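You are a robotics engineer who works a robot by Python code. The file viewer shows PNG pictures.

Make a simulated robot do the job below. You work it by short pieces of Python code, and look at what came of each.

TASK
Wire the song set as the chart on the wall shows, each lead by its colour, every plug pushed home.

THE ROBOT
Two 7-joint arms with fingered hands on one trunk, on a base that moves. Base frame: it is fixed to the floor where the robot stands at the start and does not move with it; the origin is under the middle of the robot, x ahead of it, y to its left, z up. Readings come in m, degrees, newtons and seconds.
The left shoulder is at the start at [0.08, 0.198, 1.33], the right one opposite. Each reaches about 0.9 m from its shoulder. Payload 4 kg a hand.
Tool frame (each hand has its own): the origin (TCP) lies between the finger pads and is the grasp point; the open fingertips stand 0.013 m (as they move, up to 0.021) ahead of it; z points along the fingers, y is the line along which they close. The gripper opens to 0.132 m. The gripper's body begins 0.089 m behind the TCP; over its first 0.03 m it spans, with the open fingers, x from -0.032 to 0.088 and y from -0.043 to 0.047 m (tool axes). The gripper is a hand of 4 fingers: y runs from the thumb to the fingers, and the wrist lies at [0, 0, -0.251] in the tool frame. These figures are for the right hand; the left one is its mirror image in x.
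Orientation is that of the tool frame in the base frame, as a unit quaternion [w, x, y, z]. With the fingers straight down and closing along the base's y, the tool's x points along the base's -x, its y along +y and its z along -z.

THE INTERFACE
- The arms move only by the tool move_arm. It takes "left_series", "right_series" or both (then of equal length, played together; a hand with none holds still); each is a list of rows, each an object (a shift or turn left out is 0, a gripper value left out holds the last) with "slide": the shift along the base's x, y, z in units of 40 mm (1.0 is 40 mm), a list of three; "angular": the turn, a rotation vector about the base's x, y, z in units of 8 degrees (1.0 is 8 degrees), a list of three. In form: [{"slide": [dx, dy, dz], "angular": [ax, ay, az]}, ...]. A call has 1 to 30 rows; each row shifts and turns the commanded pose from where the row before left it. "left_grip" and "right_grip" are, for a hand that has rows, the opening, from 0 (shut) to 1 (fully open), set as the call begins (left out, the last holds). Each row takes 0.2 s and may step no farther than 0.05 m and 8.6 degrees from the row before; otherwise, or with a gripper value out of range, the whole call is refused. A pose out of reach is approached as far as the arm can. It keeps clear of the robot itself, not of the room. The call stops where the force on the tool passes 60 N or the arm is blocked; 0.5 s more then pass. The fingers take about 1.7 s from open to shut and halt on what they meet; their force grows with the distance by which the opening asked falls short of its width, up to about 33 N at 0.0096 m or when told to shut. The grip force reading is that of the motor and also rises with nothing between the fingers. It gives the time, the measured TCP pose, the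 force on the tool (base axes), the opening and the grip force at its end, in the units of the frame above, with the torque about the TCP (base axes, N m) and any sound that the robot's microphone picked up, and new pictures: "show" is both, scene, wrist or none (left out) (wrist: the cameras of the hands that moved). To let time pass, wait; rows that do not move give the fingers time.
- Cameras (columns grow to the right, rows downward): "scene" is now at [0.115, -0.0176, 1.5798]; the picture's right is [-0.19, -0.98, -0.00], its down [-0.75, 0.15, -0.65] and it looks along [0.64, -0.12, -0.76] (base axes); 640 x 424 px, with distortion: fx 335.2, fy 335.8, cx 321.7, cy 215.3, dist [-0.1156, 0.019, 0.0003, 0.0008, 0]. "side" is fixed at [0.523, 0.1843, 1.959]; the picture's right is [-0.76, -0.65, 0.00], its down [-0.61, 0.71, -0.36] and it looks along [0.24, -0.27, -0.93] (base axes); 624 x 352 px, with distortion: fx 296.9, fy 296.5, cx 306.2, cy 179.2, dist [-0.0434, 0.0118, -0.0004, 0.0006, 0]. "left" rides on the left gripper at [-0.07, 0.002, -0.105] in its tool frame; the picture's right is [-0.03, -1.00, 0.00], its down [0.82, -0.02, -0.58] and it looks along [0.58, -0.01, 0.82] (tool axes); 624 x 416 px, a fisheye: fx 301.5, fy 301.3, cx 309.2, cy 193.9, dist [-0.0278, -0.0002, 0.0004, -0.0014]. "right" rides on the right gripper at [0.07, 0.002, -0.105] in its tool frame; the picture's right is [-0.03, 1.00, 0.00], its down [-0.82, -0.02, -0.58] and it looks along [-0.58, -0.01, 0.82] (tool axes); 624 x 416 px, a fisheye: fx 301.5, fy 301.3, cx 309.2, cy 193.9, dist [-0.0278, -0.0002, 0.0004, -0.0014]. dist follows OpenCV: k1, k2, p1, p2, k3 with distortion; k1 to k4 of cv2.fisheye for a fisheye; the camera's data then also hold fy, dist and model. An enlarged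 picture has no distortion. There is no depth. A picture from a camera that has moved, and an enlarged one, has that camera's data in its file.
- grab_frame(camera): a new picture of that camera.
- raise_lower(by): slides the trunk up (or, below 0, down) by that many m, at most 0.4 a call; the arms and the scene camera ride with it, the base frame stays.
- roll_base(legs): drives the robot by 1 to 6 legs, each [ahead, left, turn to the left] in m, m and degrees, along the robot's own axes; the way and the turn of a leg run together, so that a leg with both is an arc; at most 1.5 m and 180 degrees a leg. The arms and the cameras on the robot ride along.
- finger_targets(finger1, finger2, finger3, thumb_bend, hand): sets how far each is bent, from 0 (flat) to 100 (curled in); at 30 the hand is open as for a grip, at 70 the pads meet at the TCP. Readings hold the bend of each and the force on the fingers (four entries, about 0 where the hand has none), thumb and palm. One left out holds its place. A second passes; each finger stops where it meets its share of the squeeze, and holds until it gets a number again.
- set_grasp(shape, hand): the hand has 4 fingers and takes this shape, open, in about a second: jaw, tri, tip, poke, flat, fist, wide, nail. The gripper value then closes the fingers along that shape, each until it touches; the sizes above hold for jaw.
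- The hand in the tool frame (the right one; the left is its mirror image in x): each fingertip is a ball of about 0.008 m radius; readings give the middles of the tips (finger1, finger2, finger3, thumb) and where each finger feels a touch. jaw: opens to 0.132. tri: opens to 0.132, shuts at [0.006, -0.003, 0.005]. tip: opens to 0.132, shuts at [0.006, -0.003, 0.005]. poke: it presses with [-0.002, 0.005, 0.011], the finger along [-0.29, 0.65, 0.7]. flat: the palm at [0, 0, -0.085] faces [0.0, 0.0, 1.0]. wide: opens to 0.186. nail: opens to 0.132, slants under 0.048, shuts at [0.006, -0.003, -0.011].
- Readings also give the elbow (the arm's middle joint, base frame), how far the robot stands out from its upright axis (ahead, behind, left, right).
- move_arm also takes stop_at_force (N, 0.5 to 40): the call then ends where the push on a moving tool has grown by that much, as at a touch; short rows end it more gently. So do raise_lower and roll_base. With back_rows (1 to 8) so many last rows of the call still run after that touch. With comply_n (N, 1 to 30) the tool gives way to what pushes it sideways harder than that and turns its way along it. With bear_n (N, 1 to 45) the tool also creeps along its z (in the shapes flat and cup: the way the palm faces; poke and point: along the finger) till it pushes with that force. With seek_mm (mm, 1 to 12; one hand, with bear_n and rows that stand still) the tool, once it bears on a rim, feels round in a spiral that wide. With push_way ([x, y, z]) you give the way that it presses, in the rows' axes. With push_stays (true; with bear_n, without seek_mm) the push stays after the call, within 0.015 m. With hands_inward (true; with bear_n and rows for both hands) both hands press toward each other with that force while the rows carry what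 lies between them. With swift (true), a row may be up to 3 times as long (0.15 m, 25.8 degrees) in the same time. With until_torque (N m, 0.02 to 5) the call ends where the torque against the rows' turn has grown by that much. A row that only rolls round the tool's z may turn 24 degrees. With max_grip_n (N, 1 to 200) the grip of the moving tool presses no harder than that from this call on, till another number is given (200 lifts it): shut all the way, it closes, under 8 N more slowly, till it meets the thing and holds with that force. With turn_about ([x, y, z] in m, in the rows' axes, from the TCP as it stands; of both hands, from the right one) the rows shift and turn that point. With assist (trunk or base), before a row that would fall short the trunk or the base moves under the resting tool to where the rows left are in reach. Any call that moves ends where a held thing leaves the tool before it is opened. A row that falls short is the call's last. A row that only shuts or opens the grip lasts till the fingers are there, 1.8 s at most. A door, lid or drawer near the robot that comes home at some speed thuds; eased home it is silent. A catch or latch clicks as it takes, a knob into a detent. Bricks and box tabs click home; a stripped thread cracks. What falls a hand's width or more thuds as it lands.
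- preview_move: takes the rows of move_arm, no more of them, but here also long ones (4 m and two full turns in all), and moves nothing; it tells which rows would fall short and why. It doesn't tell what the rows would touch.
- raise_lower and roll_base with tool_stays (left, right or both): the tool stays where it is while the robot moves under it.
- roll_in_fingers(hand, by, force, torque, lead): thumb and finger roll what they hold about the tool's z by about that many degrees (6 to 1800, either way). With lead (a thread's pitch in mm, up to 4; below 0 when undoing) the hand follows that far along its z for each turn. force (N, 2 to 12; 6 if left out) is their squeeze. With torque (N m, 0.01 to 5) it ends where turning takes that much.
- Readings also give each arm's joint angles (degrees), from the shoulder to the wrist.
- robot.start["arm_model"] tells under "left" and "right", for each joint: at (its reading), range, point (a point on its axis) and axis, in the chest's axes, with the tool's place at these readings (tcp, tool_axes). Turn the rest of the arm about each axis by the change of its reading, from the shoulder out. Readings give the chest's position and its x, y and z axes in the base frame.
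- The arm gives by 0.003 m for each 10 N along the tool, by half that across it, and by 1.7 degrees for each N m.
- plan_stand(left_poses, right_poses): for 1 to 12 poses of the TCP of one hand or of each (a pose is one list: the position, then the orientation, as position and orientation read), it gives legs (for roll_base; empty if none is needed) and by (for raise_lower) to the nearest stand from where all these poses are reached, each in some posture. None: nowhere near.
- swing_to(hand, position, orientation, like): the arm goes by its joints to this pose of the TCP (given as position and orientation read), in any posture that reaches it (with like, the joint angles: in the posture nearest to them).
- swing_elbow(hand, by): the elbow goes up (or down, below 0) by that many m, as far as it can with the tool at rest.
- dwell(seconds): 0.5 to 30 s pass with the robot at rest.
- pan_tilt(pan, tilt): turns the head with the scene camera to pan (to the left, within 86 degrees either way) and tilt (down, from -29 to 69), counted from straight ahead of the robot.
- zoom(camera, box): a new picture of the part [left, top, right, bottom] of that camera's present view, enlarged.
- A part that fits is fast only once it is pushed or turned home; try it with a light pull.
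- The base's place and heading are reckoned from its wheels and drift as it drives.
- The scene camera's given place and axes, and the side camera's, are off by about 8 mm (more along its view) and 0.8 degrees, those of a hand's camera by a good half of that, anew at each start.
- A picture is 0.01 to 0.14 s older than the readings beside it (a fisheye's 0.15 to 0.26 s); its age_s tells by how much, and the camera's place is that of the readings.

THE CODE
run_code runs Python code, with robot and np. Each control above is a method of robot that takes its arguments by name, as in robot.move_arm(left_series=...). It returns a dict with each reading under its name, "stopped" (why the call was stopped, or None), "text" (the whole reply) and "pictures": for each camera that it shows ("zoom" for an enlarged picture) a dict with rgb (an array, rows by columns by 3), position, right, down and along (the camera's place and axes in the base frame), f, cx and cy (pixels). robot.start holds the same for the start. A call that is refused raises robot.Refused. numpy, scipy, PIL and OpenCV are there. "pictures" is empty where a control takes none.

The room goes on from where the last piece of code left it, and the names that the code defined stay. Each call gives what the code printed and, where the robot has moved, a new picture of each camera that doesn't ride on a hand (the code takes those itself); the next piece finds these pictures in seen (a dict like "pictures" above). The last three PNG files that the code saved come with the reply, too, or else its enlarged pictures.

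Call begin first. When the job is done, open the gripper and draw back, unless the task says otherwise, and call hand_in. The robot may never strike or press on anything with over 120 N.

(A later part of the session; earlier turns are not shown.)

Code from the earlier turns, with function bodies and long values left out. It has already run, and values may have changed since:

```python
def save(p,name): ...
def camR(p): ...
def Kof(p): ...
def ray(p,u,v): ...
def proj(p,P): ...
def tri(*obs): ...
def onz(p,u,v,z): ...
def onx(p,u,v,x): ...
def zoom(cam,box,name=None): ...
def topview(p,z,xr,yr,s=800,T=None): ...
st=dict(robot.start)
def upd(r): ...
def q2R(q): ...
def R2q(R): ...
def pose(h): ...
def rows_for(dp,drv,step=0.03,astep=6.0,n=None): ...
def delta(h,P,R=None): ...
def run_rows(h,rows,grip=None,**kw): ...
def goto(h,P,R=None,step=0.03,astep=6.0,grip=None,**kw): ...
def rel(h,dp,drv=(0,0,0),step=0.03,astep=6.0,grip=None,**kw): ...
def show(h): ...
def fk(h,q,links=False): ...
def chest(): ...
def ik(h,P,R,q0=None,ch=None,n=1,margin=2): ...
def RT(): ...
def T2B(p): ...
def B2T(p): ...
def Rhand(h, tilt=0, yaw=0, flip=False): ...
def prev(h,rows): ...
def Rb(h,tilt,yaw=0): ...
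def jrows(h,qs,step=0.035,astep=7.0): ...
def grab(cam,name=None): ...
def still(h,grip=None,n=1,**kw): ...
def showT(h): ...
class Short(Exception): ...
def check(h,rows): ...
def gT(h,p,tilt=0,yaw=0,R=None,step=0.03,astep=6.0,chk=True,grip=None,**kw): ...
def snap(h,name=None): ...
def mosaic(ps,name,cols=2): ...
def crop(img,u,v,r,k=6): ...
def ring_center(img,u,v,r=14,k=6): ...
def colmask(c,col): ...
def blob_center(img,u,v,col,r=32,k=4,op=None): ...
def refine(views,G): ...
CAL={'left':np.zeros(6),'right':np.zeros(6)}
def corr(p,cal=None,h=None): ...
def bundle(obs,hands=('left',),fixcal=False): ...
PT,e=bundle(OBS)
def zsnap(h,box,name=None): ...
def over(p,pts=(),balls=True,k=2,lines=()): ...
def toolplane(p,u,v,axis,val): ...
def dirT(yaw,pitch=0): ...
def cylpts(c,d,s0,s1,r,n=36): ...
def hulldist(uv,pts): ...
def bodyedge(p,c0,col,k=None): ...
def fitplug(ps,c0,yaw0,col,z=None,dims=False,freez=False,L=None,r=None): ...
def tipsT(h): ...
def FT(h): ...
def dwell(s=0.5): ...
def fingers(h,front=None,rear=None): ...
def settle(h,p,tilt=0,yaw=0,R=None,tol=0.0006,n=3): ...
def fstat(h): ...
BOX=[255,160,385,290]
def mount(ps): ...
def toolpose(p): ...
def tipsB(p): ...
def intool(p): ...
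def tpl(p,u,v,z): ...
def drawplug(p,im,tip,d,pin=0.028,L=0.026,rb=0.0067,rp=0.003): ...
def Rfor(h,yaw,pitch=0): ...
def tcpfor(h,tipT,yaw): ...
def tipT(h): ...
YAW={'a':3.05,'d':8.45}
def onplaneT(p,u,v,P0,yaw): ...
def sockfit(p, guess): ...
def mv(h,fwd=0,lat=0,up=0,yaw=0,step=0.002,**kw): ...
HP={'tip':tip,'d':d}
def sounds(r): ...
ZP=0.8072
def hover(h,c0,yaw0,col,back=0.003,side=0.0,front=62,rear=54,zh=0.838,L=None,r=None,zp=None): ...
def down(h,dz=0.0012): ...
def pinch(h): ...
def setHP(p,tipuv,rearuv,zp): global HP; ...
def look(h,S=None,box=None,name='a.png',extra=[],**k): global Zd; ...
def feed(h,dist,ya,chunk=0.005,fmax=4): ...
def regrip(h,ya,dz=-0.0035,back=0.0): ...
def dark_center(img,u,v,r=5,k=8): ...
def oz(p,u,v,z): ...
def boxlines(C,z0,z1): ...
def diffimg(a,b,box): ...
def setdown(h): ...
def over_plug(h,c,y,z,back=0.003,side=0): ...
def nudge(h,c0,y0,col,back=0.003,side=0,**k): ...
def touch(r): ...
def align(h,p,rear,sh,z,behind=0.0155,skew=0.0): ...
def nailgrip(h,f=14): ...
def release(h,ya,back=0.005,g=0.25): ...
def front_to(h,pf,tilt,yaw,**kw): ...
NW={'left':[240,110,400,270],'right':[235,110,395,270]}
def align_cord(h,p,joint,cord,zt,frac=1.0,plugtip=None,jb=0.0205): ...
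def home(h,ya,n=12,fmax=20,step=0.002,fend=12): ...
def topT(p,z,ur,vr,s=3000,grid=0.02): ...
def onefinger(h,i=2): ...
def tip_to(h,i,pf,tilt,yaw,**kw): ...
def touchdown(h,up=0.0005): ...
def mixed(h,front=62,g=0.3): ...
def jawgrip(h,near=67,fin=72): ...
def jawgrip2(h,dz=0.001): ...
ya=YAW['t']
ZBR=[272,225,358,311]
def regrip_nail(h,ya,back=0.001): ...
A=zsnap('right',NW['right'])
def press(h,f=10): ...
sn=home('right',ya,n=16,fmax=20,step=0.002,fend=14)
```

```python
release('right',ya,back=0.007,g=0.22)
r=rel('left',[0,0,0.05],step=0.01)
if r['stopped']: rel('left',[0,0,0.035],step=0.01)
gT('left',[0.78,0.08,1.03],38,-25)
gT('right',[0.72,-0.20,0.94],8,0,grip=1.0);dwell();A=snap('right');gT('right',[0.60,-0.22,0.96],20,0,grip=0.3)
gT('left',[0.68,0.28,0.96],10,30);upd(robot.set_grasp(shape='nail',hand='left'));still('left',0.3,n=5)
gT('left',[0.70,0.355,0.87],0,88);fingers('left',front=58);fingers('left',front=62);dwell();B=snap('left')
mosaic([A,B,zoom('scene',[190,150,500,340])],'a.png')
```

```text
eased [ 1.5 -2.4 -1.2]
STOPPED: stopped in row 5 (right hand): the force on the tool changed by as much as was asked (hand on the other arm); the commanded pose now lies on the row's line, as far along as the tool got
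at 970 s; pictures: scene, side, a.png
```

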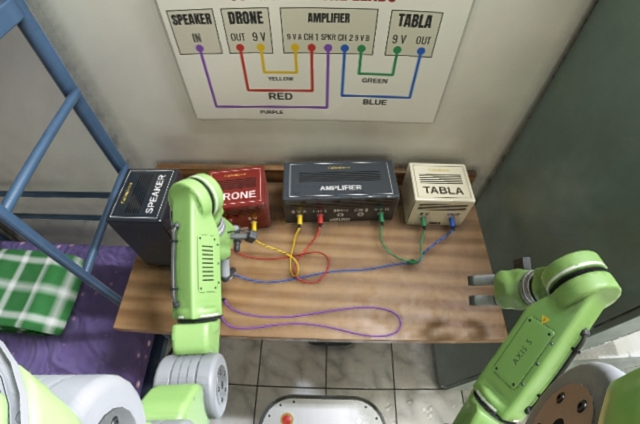

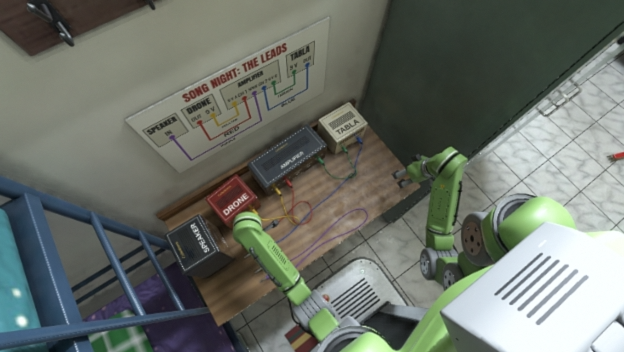

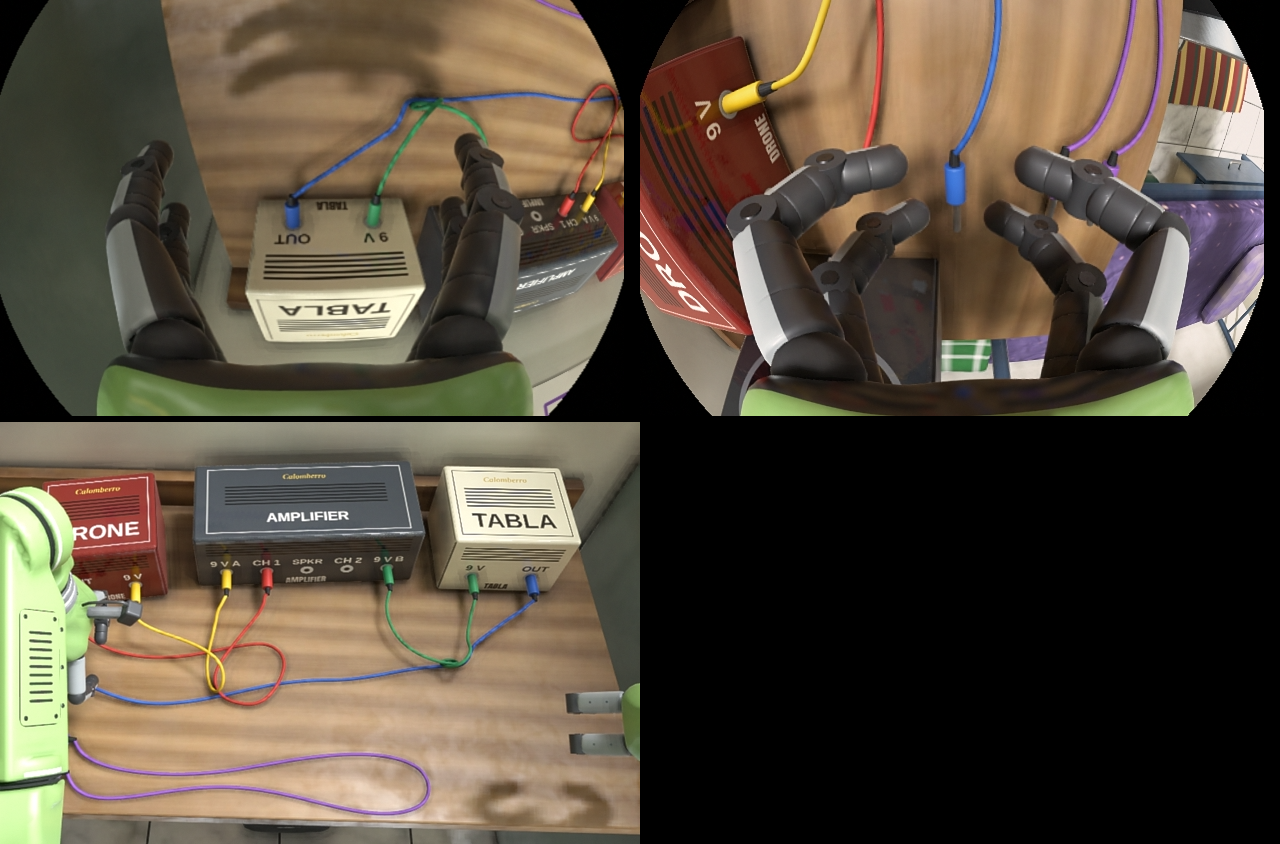

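```python
c0=oz(B,314,184,ZP);cc,yy=fitplug([B],c0,88,'blue')
gT('left',over_plug('left',cc,yy,0.834,back=0.004),0,yy,step=0.008,stop_at_force=4);dwell();B=zsnap('left',NW['left'])
mosaic([over(B,[cc],k=1)],'a.png',1)
```

```text
blue c [0.7009 0.3935 0.8072] yaw 92.0 L 0.0270 r 0.0070 rms mm 0.63
at 972 s; pictures: scene, side, a.png
```

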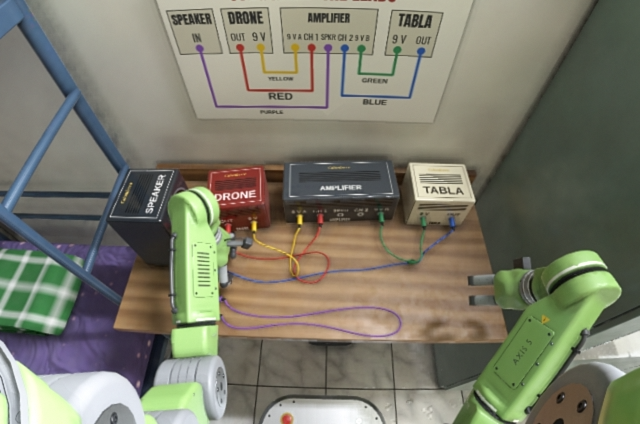

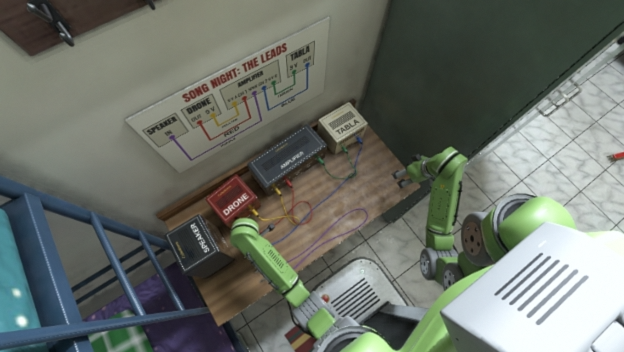

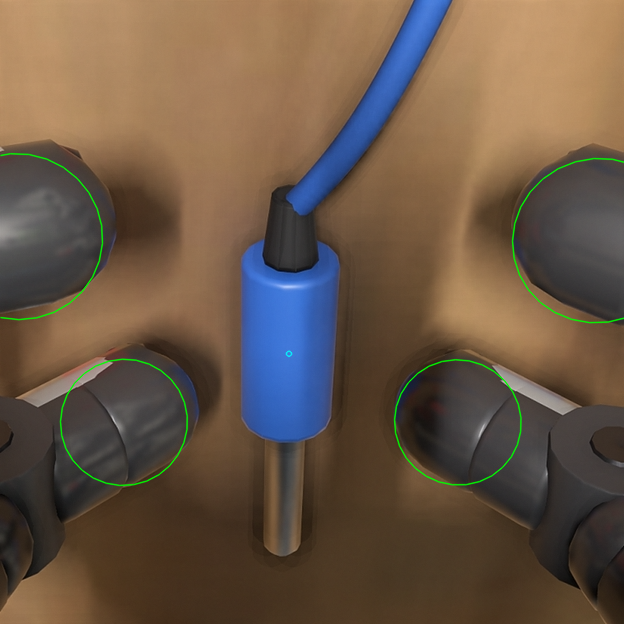

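```python
CAL['left'][0]-=0.0008;CAL['left'][1]+=0.001
align('left',B,(291,263),(286,413),pose('left')[0][2]-ZP,behind=0.017)
fingers('left',front=63)
A,Zb=jawgrip2('left',0.0008);mosaic([over(A,k=1),over(Zb,k=1)],'a.png')
```

```text
len 0.026596771239865532 turn 0.3 shift [ 0.0009 -0.0006  0.    ]
down z 0.8152 [-0.6 -0.6 -0.4] [0.1, 0.1, 0.0, 0.1, 0.0, 0.0]
['left_touch: [-, [0.0185, 0.0065, 0.0081], [0.0177, -0.0088, 0.0089], -]']
bend [62.0, 67.0, 67.0, 44.0] ff [0.0, 7.8, 9.6, 0.0, 0.0, 0.0] gf 8.7 tips [[-0.0181, 0.0279, -0.0116], [0.0178, 0.0114, 0.007], [0.0178, -0.0118, 0.0075], [-0.019, -0.0283, -0.0101]] F [-0.9  0.1  3.3]
z 0.8165
['left_touch: [-, [0.0176, 0.0064, 0.0075], [0.0182, -0.0071, 0.0093], -]']
bend [62.0, 67.0, 67.0, 44.0] ff [0.0, 7.2, 7.4, 0.0, 0.0, 0.0] gf 7.7 tips [[-0.0181, 0.0279, -0.0116], [0.0178, 0.0114, 0.007], [0.0178, -0.0118, 0.0075], [-0.019, -0.0283, -0.0101]] F [-0.7  0.  -0.9]
at 980 s; pictures: scene, side, a.png
```

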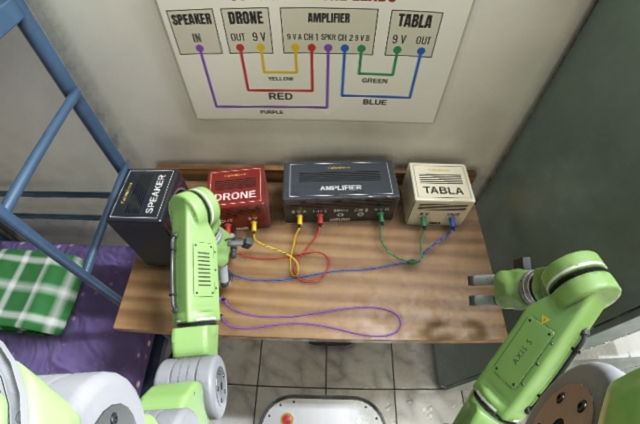

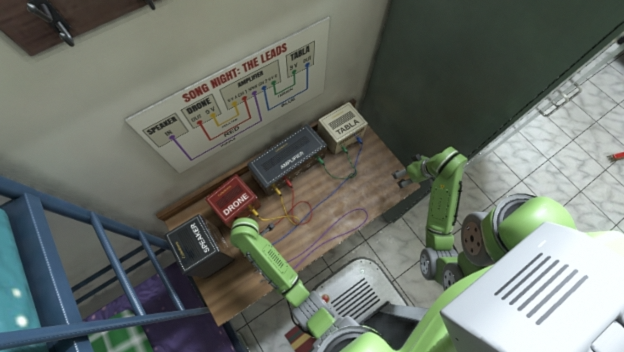

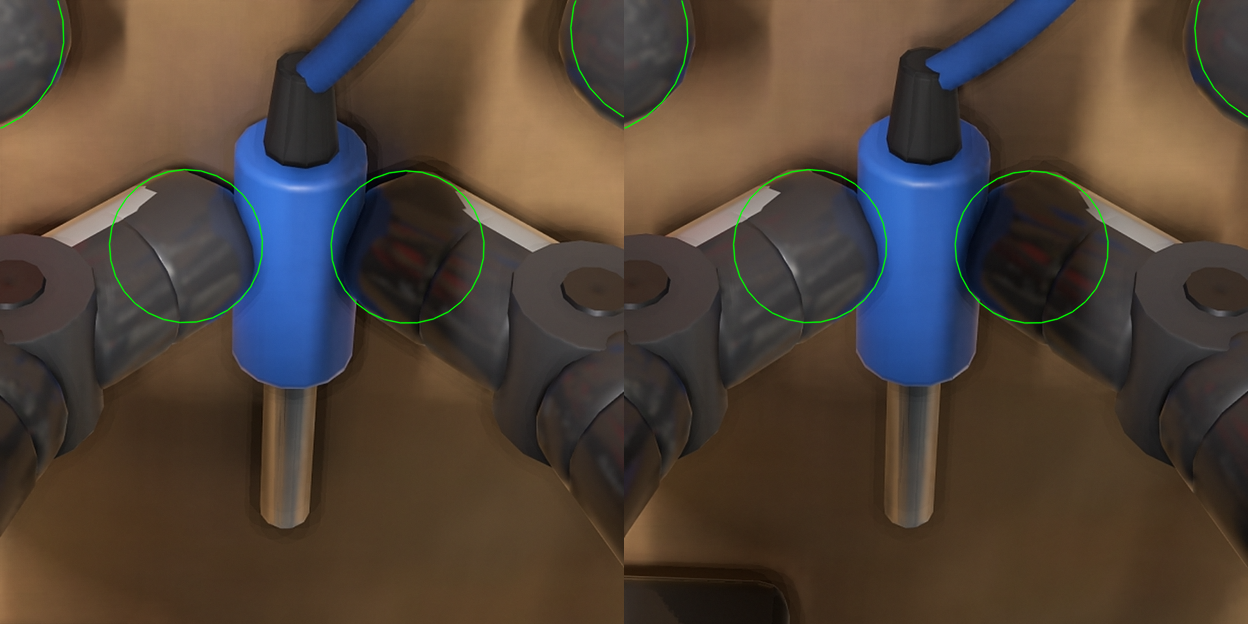

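```python
setHP(Zb,(285,512),(300,152),0.0094)
ps=[]
for p_,y in[([0.66,0.355,0.848],88),([0.585,0.315,0.85],88),([0.58,0.17,0.87],55),([0.63,0.05,0.875],15)]:
    gT('left',p_,0,y,step=0.01,astep=3);print(st['left_finger forces'][1:3],FT('left'),st['left_joint angles']);ps.append(zoom('side',[240,120,420,280]))
    if min(st['left_finger forces'][1:3])<5: break
mosaic(ps[1:]+[zsnap('left',BOX)],'a.png')
```

```text
{'tip': array([ 0.0622, -0.0005,  0.0094]), 'd': array([ 1.    , -0.0057,  0.    ])} 0.054882051180927906
[7.0, 7.2] [ 0.4  0.4 -0.3] [7.0, -11.5, 26.9, 96.1, 122.5, 144.8, 113.7]
[7.0, 7.0] [ 0.5 -0.9 -0.1] [-0.1, -25.4, 27.0, 111.5, 118.8, 149.3, 117.3]
[6.9, 6.9] [ 0.  -0.1  0.9] [-28.6, -22.5, 34.3, 103.4, 115.3, 153.6, 109.4]
[6.8, 6.7] [ 0.2 -0.4  0.3] [-40.6, -2.0, 33.9, 80.7, 119.7, 147.5, 85.8]
at 991 s; pictures: scene, side, a.png
```

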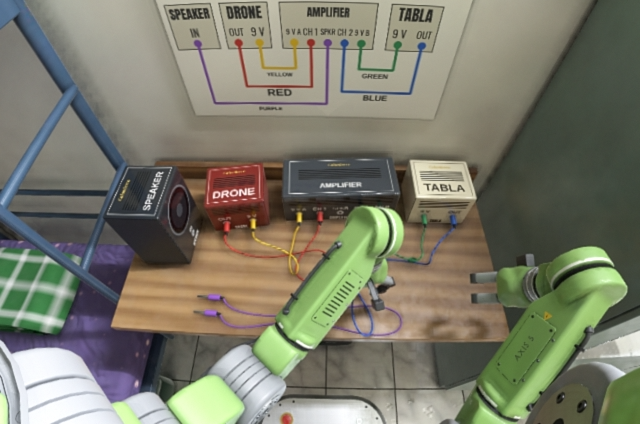

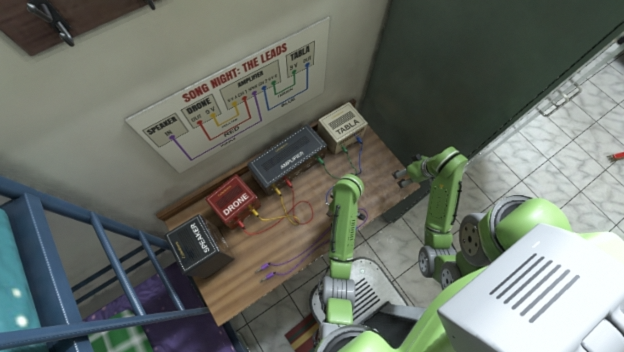

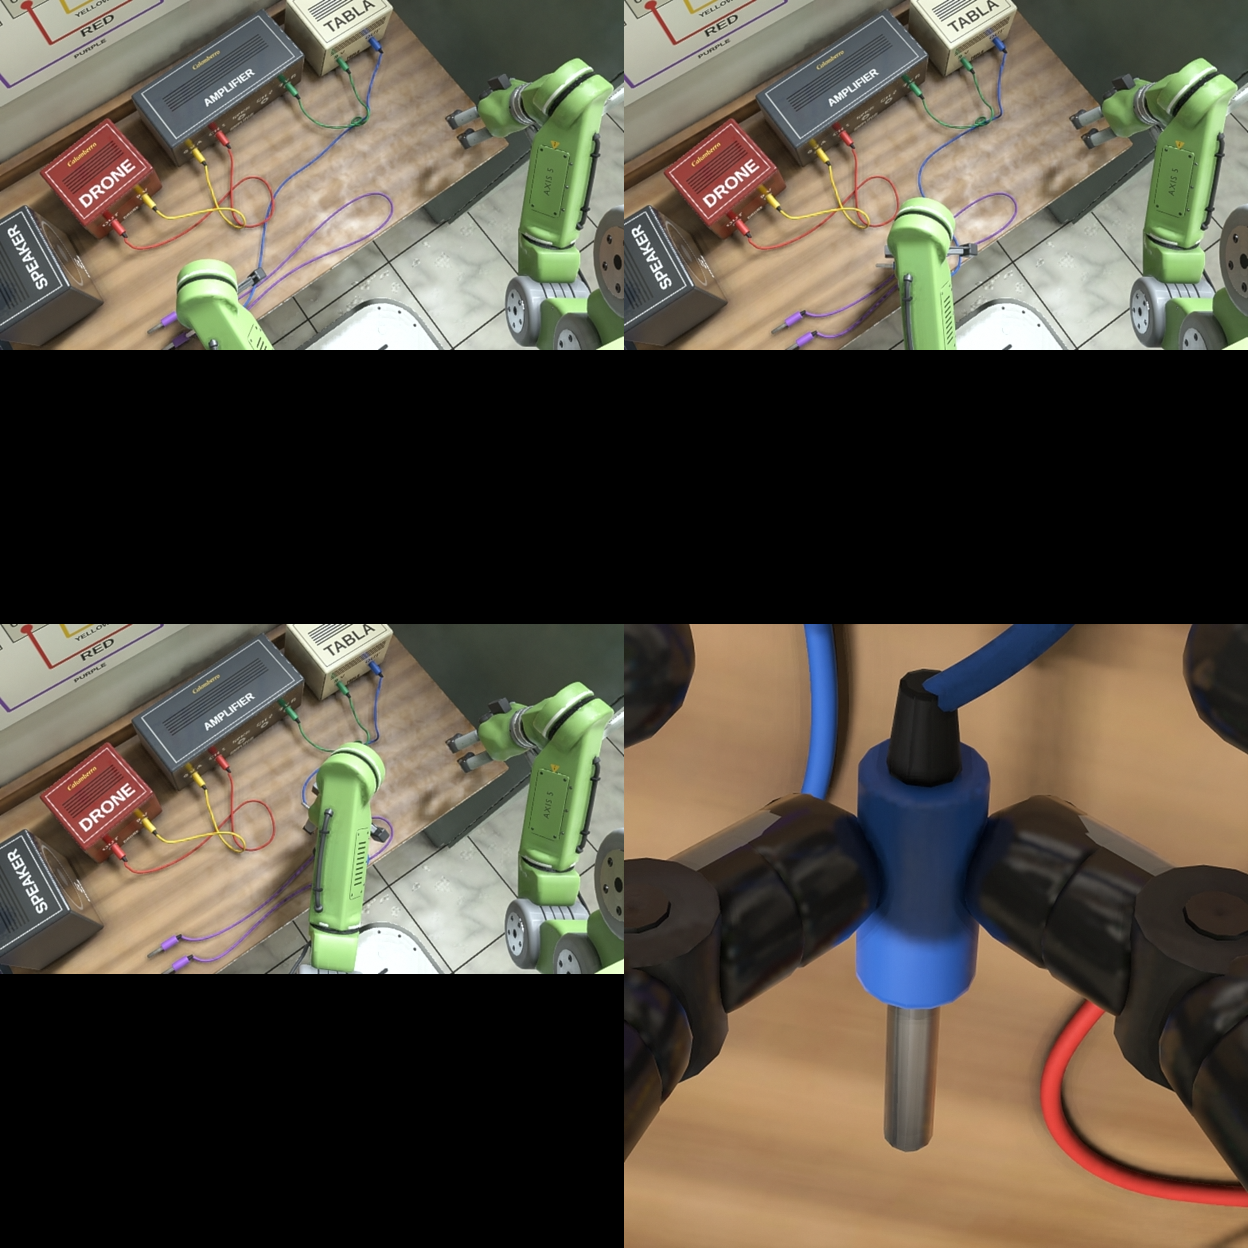

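```python
gT('left',[0.70,0.035,0.885],0,5,step=0.01,astep=3)
upd(robot.raise_lower(by=-0.035));showT('left')
S=PT['aCH2']+[-0.002,0,0];S[2]=0.8402;ya=YAW['a']
t,R=tcpfor('left',S-dirT(ya)*0.035,ya);gT('left',t+[0,0,0.002],R=R,step=0.008,astep=3);print(st['left_finger forces'])
t,R=tcpfor('left',S-dirT(ya)*0.007,ya);gT('left',t,R=R,step=0.004,stop_at_force=4);dwell();showT('left');print(tipT('left'),S);fstat('left')
look('left',S,box=ZBR,extra=[snap('left')])
```

```text
left pT [0.6976 0.0355 0.8498] zT [-0.0023  0.0016 -1.    ] xT [ 0.9965  0.0835 -0.0022] FT [-0.3 -0.1 -0.1] w 0.0404 q [-36.2, 11.6, 29.7, 68.2, 125.1, 141.4, 76.4] chest 1.3
[0.0, 6.6, 6.6, 0.0, 0.0, 0.1]
left pT [0.7927 0.0241 0.8495] zT [-0.0059 -0.0009 -1.    ] xT [ 0.999   0.0453 -0.006 ] FT [ 0.1 -0.4 -0.8] w 0.0404 q [-31.2, 35.3, 15.2, 49.9, 136.3, 125.1, 80.4] chest 1.299
[0.8547 0.0274 0.8397] [0.8626 0.0279 0.8402]
bend [62.0, 67.0, 67.0, 44.0] ff [0.0, 6.5, 6.5, 0.1, 0.1, 0.0] gf 6.4 tips [[-0.0181, 0.0279, -0.0116], [0.0178, 0.0114, 0.007], [0.0178, -0.0118, 0.0075], [-0.019, -0.0283, -0.0101]] F [ 0.1 -0.4 -0.8]
at 1000 s; pictures: scene, side, a.png
```

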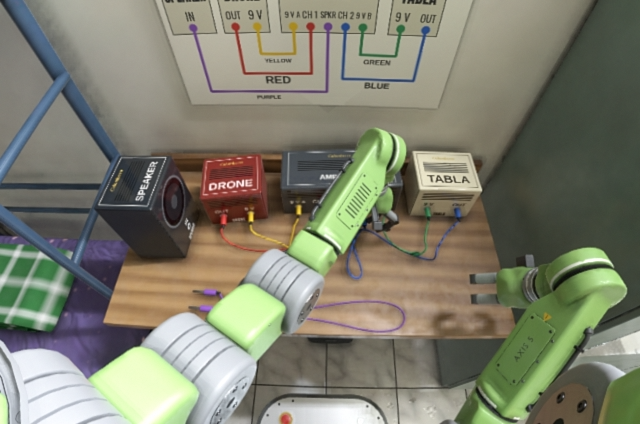

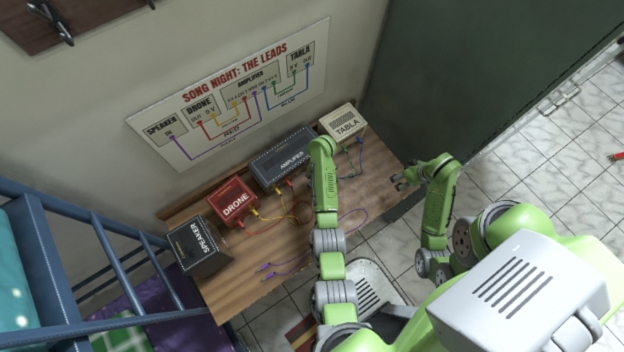

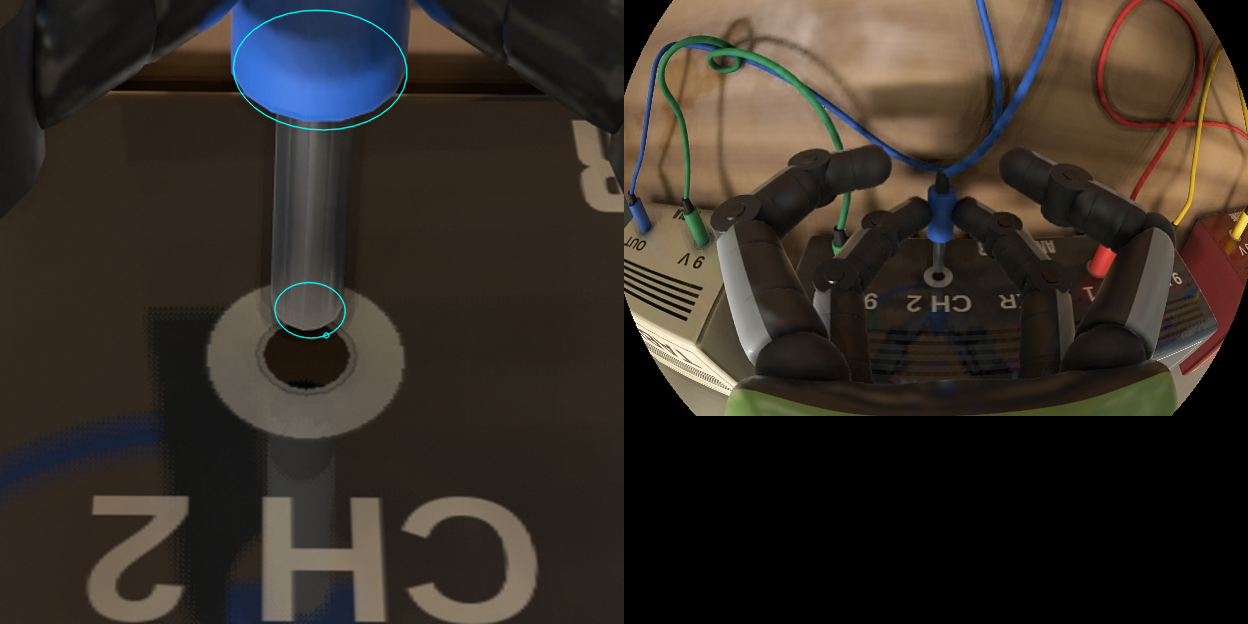

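```python
mv('left',0,0,0.0002,ya);feed('left',0.025,ya,chunk=0.004,fmax=4.5);look('left',None,box=ZBR)
```

```text
[0.8599 0.0285 0.8416] [ 0.9  0.5 -0.2] [6.6, 6.6]
[0.8627 0.0278 0.842 ] [-0.6  0.4  0.1] [6.5, 6.6]
[0.8643 0.0279 0.8402] [-0.3  0.3  0.1] [6.6, 6.5]
[0.8713 0.027  0.8417] [ 0.5  0.2 -0.2] [6.6, 6.4]
[0.8724 0.0282 0.8422] [-3.2 -0.5 -1.2] [6.9, 6.5]
[0.8766 0.0275 0.8407] [-2.1 -0.9  0. ] [6.7, 6.7]
[0.8792 0.0295 0.8404] [-2.2  0.   0.1] [6.7, 6.7]
at 1011 s; pictures: scene, side, a.png
```

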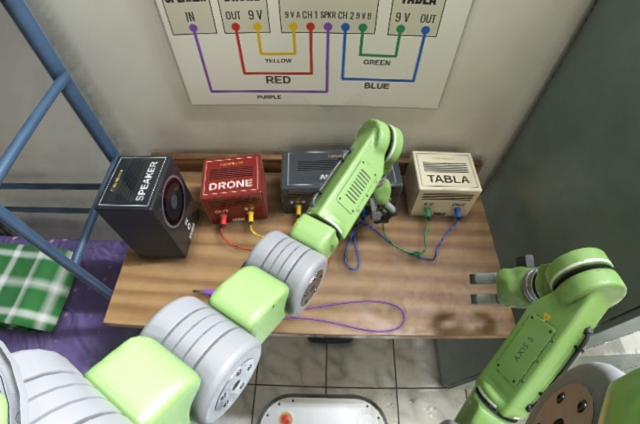

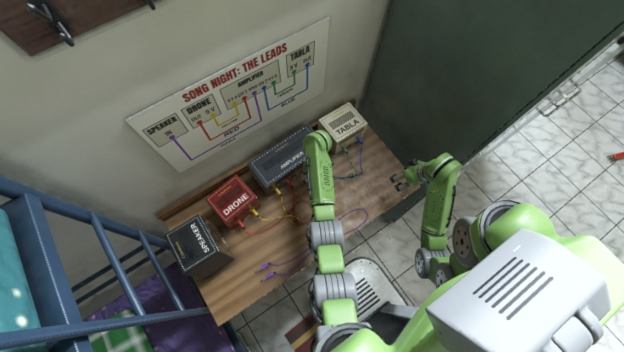

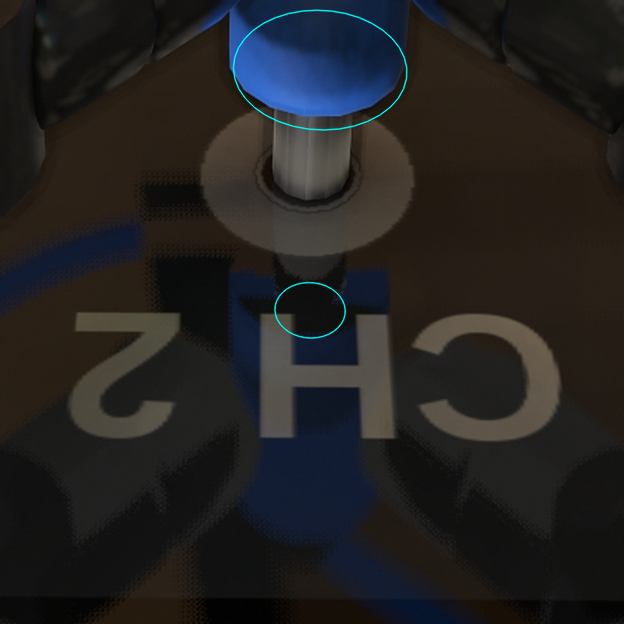

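```python
def regrip_nail(h,ya,back=0.0,g=0.17):
    mv(h,-0.001,0,0,ya);fingers(h,front=63);still(h,g,n=4);dwell()
    zp=HP['tip'][2];r=mv(h,-back,0,-(zp+0.0115),ya,step=0.003,stop_at_force=4)
    if r['stopped']: raise Short('touched while lowering')
    r=still(h,0.0,n=5,max_grip_n=200);r=dwell();touch(r);fstat(h)
    HP['tip']=HP['tip']*[1,1,0]+[0,0,-0.0115]
regrip_nail('left',ya,back=0.001)
sn=home('left',ya,n=14,fmax=20,step=0.002,fend=13);print(sn)
look('left',None,box=[255,190,385,320],extra=[snap('left')])
```

```text
['left_touch: [-, [0.0176, 0.0076, -0.0127], [0.0191, -0.0058, -0.0115], -]']
bend [76.0, 73.0, 74.0, 63.0] ff [0.0, 27.7, 26.8, 0.0, 0.1, 0.0] gf 33.2 tips [[-0.0179, 0.0029, -0.0102], [0.0177, 0.0122, -0.0129], [0.0186, -0.0093, -0.0127], [-0.0192, -0.0064, -0.0091]] F [-0.6  0.5  0.5]
0.3 [-6.3  0.3 -0.5] [27.9, 27.7] []
1.1 [-7.9  1.4 -0.2] [27.9, 28.5] []
1.7 [-10.6   0.3   0.4] [27.6, 28.0] []
2.7 [-12.7   1.9   0.4] [27.1, 28.9] []
6.6 [-11.2   2.6  -0.3] [27.2, 29.0] []
7.8 [-10.9   1.4   0.3] [27.3, 28.8] []
10.5 [-10.5  -0.2   0.8] [28.1, 28.0] []
12.9 [-11.3   1.4   1.3] [27.6, 28.8] ['heard: snap']
13.2 [-16.    3.2   1.6] [27.1, 30.3] []
True
at 1031 s; pictures: scene, side, a.png
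```

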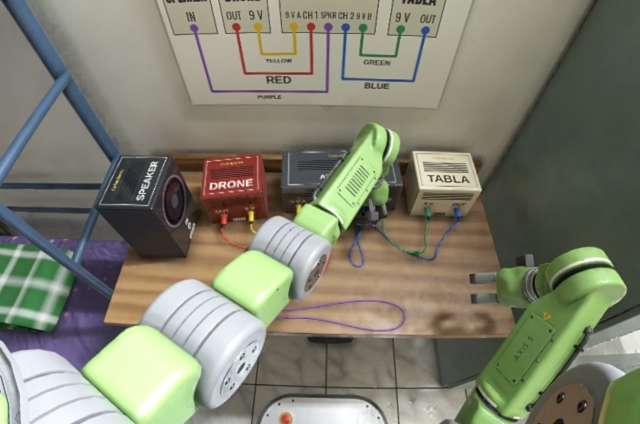

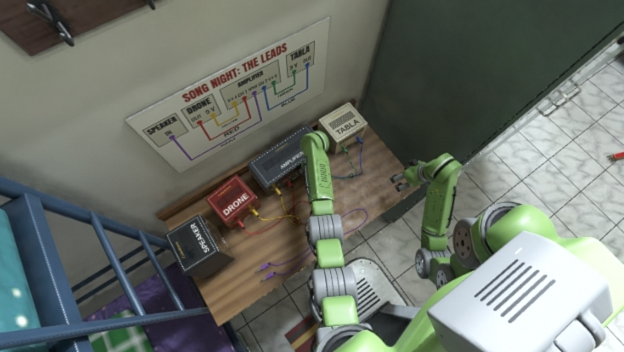

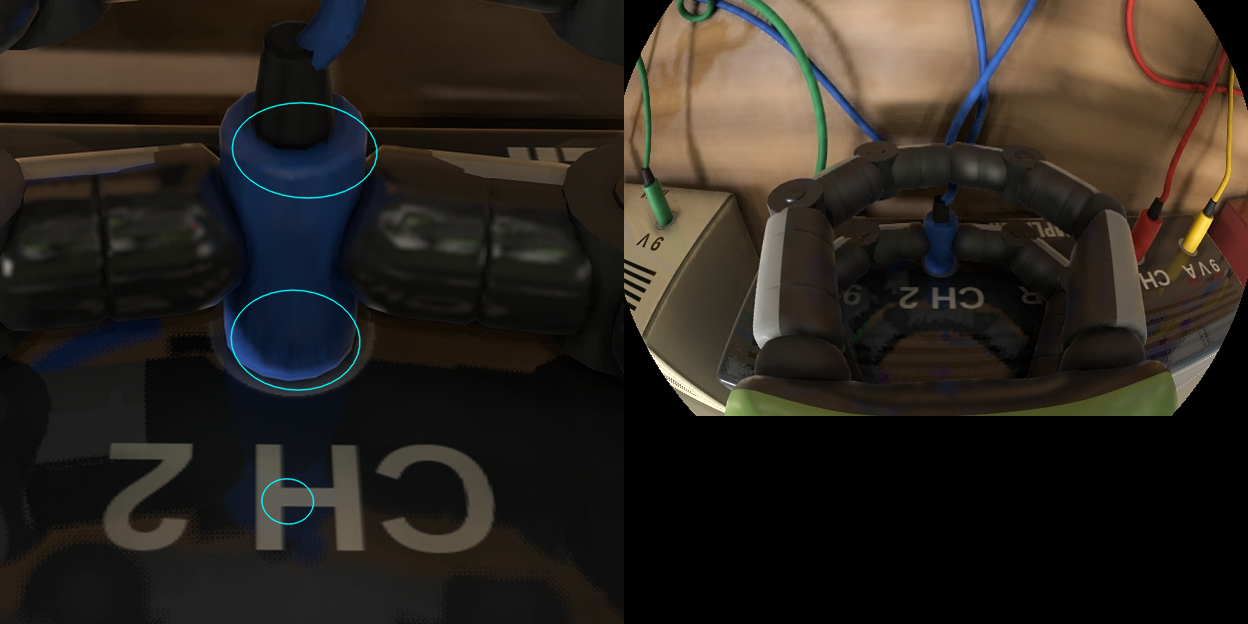

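```python
release('left',ya,back=0.006,g=0.17)
gT('left',[0.73,0.07,0.93],8,0);upd(robot.raise_lower(by=0.04));still('left',0.3,n=3)
gT('left',[0.65,0.25,0.92],5,50);gT('left',[0.625,0.36,0.87],0,87);fingers('left',front=58);fingers('left',front=62);dwell();B=snap('left')
cc,yy=fitplug([B],[0.629,0.388,ZP],87,'purple')
gT('left',over_plug('left',cc,yy,0.834,back=0.004),0,yy,step=0.008,stop_at_force=4);dwell();B=zsnap('left',NW['left'])
mosaic([over(B,[cc],k=1)],'a.png',1)
```

```text
eased [-1.7  0.9 -0.6]
purple c [0.6287 0.3881 0.8072] yaw 88.0 L 0.0270 r 0.0070 rms mm 0.34
at 1052 s; pictures: scene, side, a.png
```

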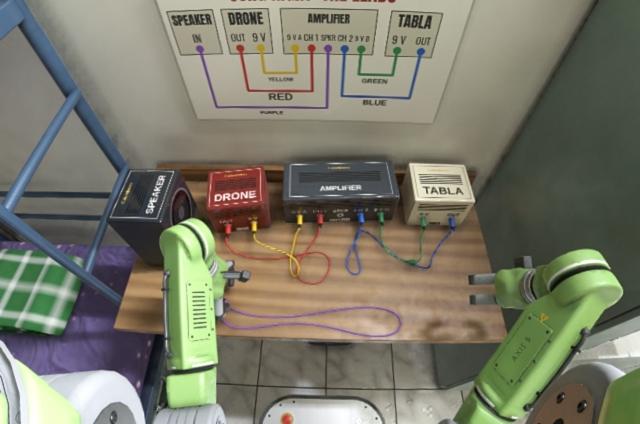

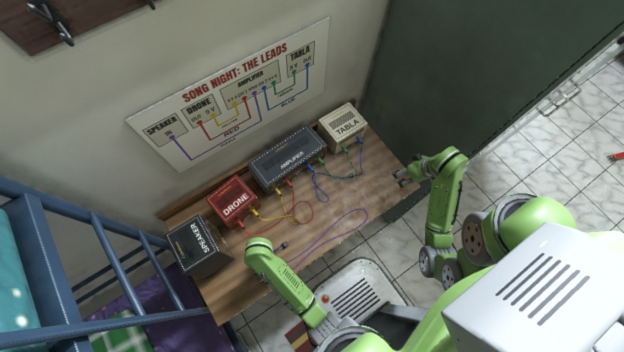

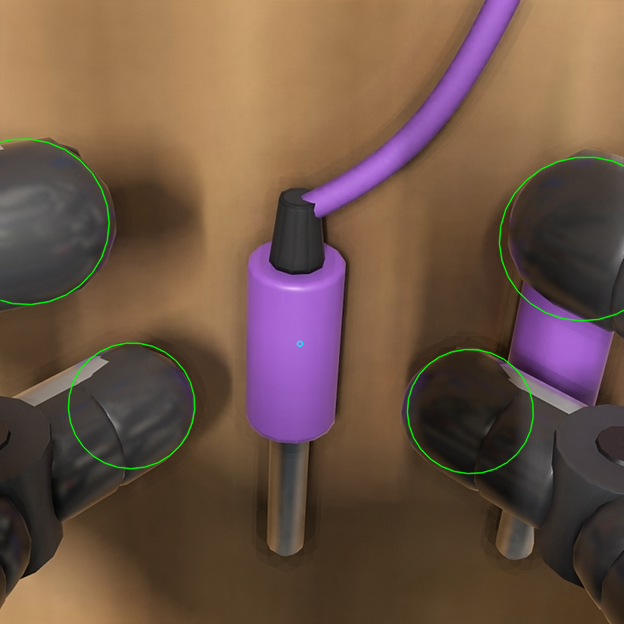

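```python
import inspect
print(pose('left')); print(pose('right'))
B=zsnap('left',NW['left'])
```

```text
(array([0.7016, 0.1925, 0.8326]), array([[ 0.2938,  0.9559, -0.0044],
       [ 0.9559, -0.2938, -0.0008],
       [-0.002 , -0.004 , -1.    ]]))
(array([ 0.5228, -0.3655,  0.9651]), array([[-0.9098,  0.2614,  0.3225],
       [ 0.2466,  0.9652, -0.0867],
       [-0.3339,  0.0007, -0.9426]]))
at 1052 s; pictures: 1419_zoom.png
```

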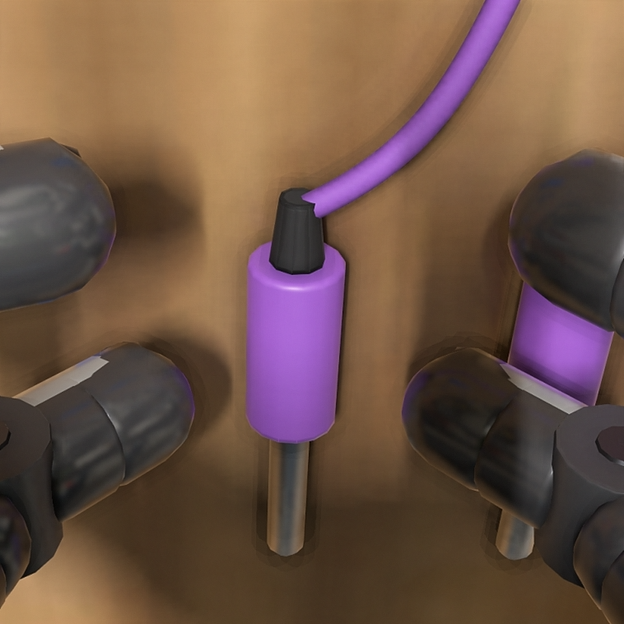

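```python
align('left',B,(297,266),(291,414),pose('left')[0][2]-ZP,behind=0.017)
fingers('left',front=63)
A0=zsnap('left',NW['left'])
A,Zb=jawgrip2('left',0.0008)
mosaic([A0,A,Zb],'a.png',3)
```

```text
len 0.02655480630190237 turn 0.2 shift [0.     0.0005 0.    ]
down z 0.8159 [-0.6 -0.1  0.9] [0.0, 0.0, 0.1, 0.0, 0.1, 0.1]
['left_touch: [-, [0.0181, 0.0058, 0.0098], [0.018, -0.0076, 0.0089], -]']
bend [62.0, 67.0, 66.0, 44.0] ff [0.0, 10.1, 10.3, 0.0, 0.0, 0.0] gf 10.1 tips [[-0.0183, 0.0281, -0.0111], [0.0176, 0.0107, 0.0065], [0.0186, -0.0118, 0.0081], [-0.018, -0.0271, -0.0102]] F [-1.1 -0.3  4.9]
z 0.8177
['left_touch: [-, [0.0179, 0.006, 0.0095], [0.0187, -0.0073, 0.0093], -]']
bend [62.0, 67.0, 66.0, 44.0] ff [0.0, 8.8, 8.7, 0.0, 0.1, 0.0] gf 9.0 tips [[-0.0183, 0.0281, -0.0111], [0.0176, 0.0107, 0.0065], [0.0186, -0.0118, 0.0081], [-0.018, -0.0271, -0.0102]] F [-0.5 -0.3  0.2]
at 1060 s; pictures: scene, side, a.png
```

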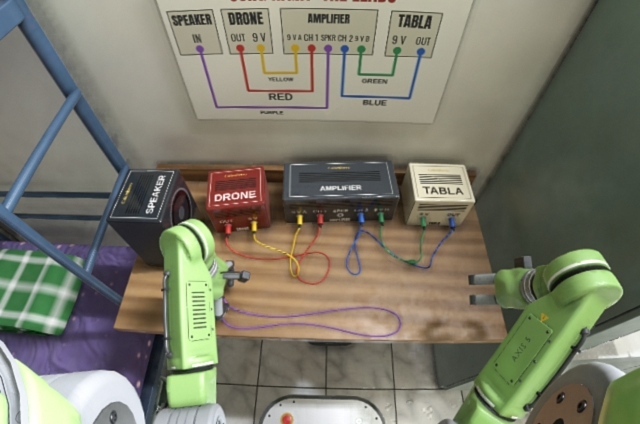

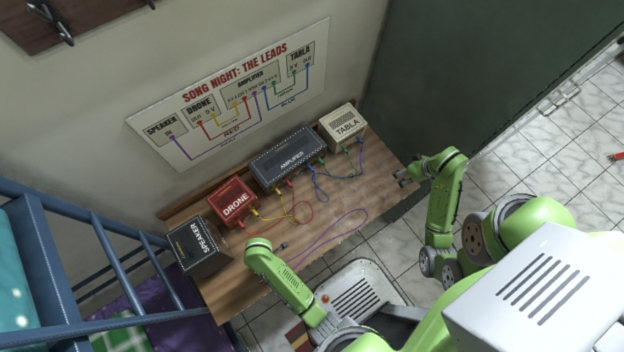

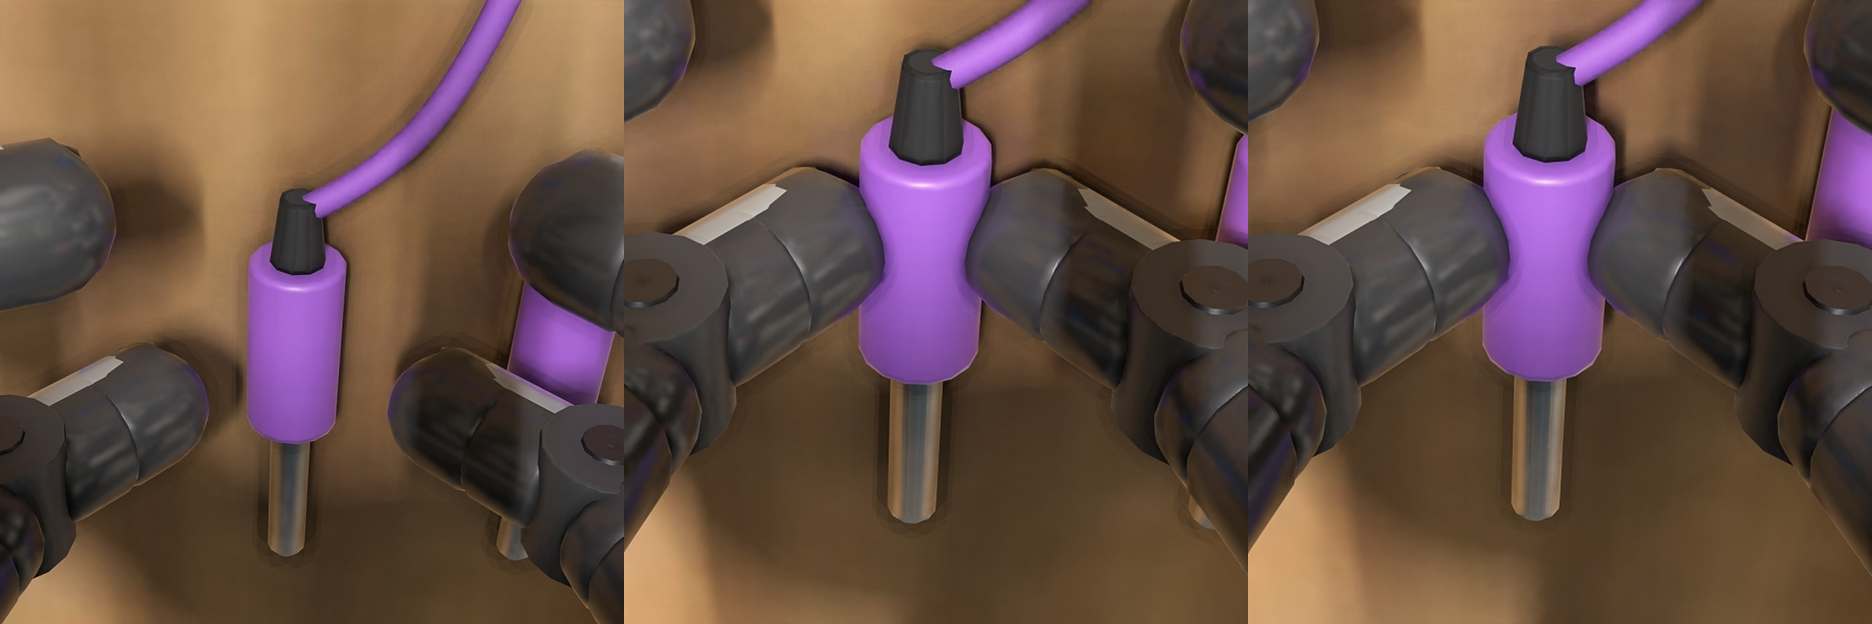

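```python
setHP(Zb,(287,510),(302,150),0.0094)
S=np.array(PT['aSPKR']).copy();print(S,YAW)
showT('left') if 'h' in inspect.signature(showT).parameters else showT()
p=B2T(pose('left')[0]);print(p)
gT('left',[p[0]+0.015,p[1]-0.01,0.875],0,80,step=0.008,astep=3)
gT('left',[0.68,0.28,0.885],0,50,step=0.01,astep=3)
r=dwell();touch(r);fstat('left')
```

```text
{'tip': array([ 0.0618, -0.0007,  0.0094]), 'd': array([ 1.    , -0.0065,  0.    ])} 0.054755453293388316
[0.8622 0.082  0.8375] {'a': 3.05, 'd': 8.45, 't': -3.0}
left pT [0.6286 0.3667 0.8298] zT [-0.0028 -0.0003 -1.    ] xT [ 0.0348  0.9994 -0.0004] FT [-0.5 -0.3  0.2] w 0.0403 q [9.9, -20.7, 32.7, 94.1, 129.8, 134.9, 118.1] chest 1.346
[0.6286 0.3667 0.8298]
['left_touch: [-, [0.0177, 0.0059, 0.0087], [0.0176, -0.0071, 0.0089], -]']
bend [62.0, 67.0, 66.0, 44.0] ff [0.0, 8.7, 8.8, 0.0, 0.1, 0.1] gf 9.0 tips [[-0.0183, 0.0281, -0.0111], [0.0176, 0.0107, 0.0065], [0.0186, -0.0118, 0.0081], [-0.018, -0.0271, -0.0102]] F [-0.1  0.2 -0.5]
at 1065 s; pictures: scene, side
```

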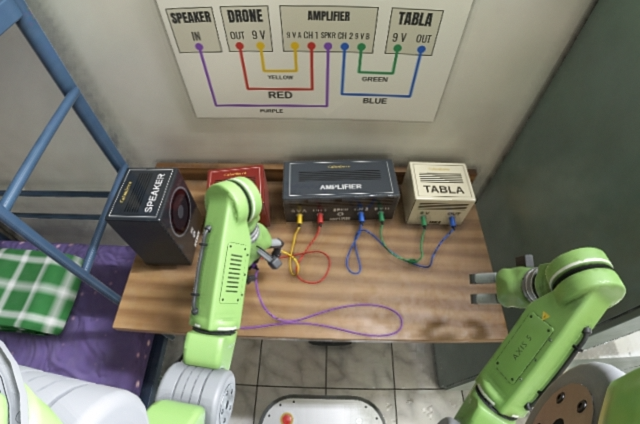

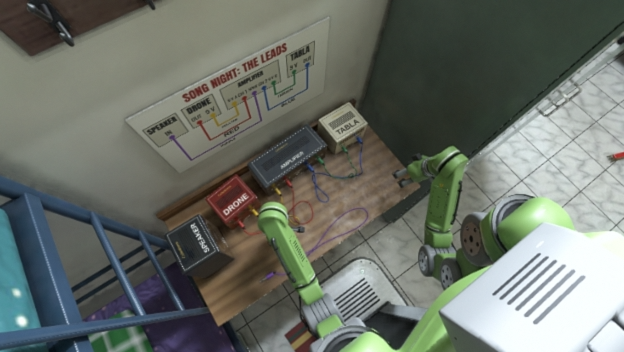

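```python
z1=zoom('scene',[200,220,420,360],'b.png');z2=zoom('side',[240,170,400,300],'c.png')
```

```text
at 1065 s; pictures: b.png, c.png
```

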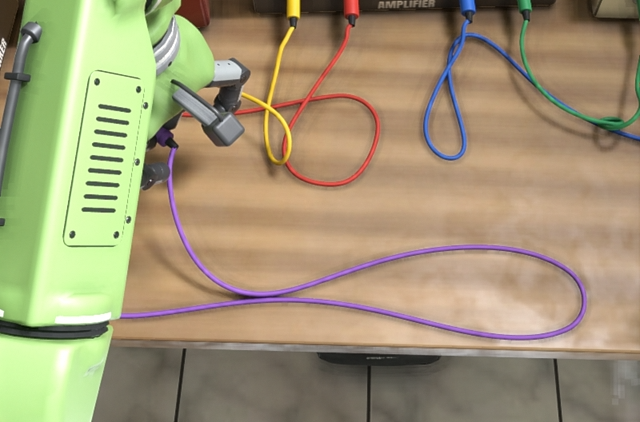

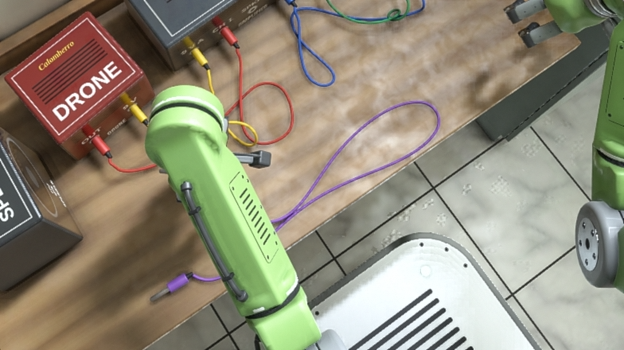

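```python
ya=YAW['a']
gT('left',[0.73,0.20,0.89],0,25,step=0.01,astep=3)
S=np.array([0.8622-0.002,0.082,0.8403])
t,R=tcpfor('left',S-dirT(ya)*0.045+[0,0,0.045],ya);print(t)
gT('left',t,R=R,step=0.01,astep=3)
r=dwell();touch(r);fstat('left')
Z=zsnap('left',BOX)
```

```text
[0.7536 0.076  0.8947]
['left_touch: [-, [0.018, 0.0057, 0.0092], [0.0184, -0.0072, 0.0087], -]']
bend [62.0, 67.0, 66.0, 44.0] ff [0.0, 8.6, 8.6, 0.0, 0.1, 0.0] gf 9.3 tips [[-0.0183, 0.0281, -0.0111], [0.0176, 0.0107, 0.0065], [0.0186, -0.0118, 0.0081], [-0.018, -0.0271, -0.0102]] F [-0.1 -0.   0.2]
at 1071 s; pictures: scene, side, 1446_zoom.png
```

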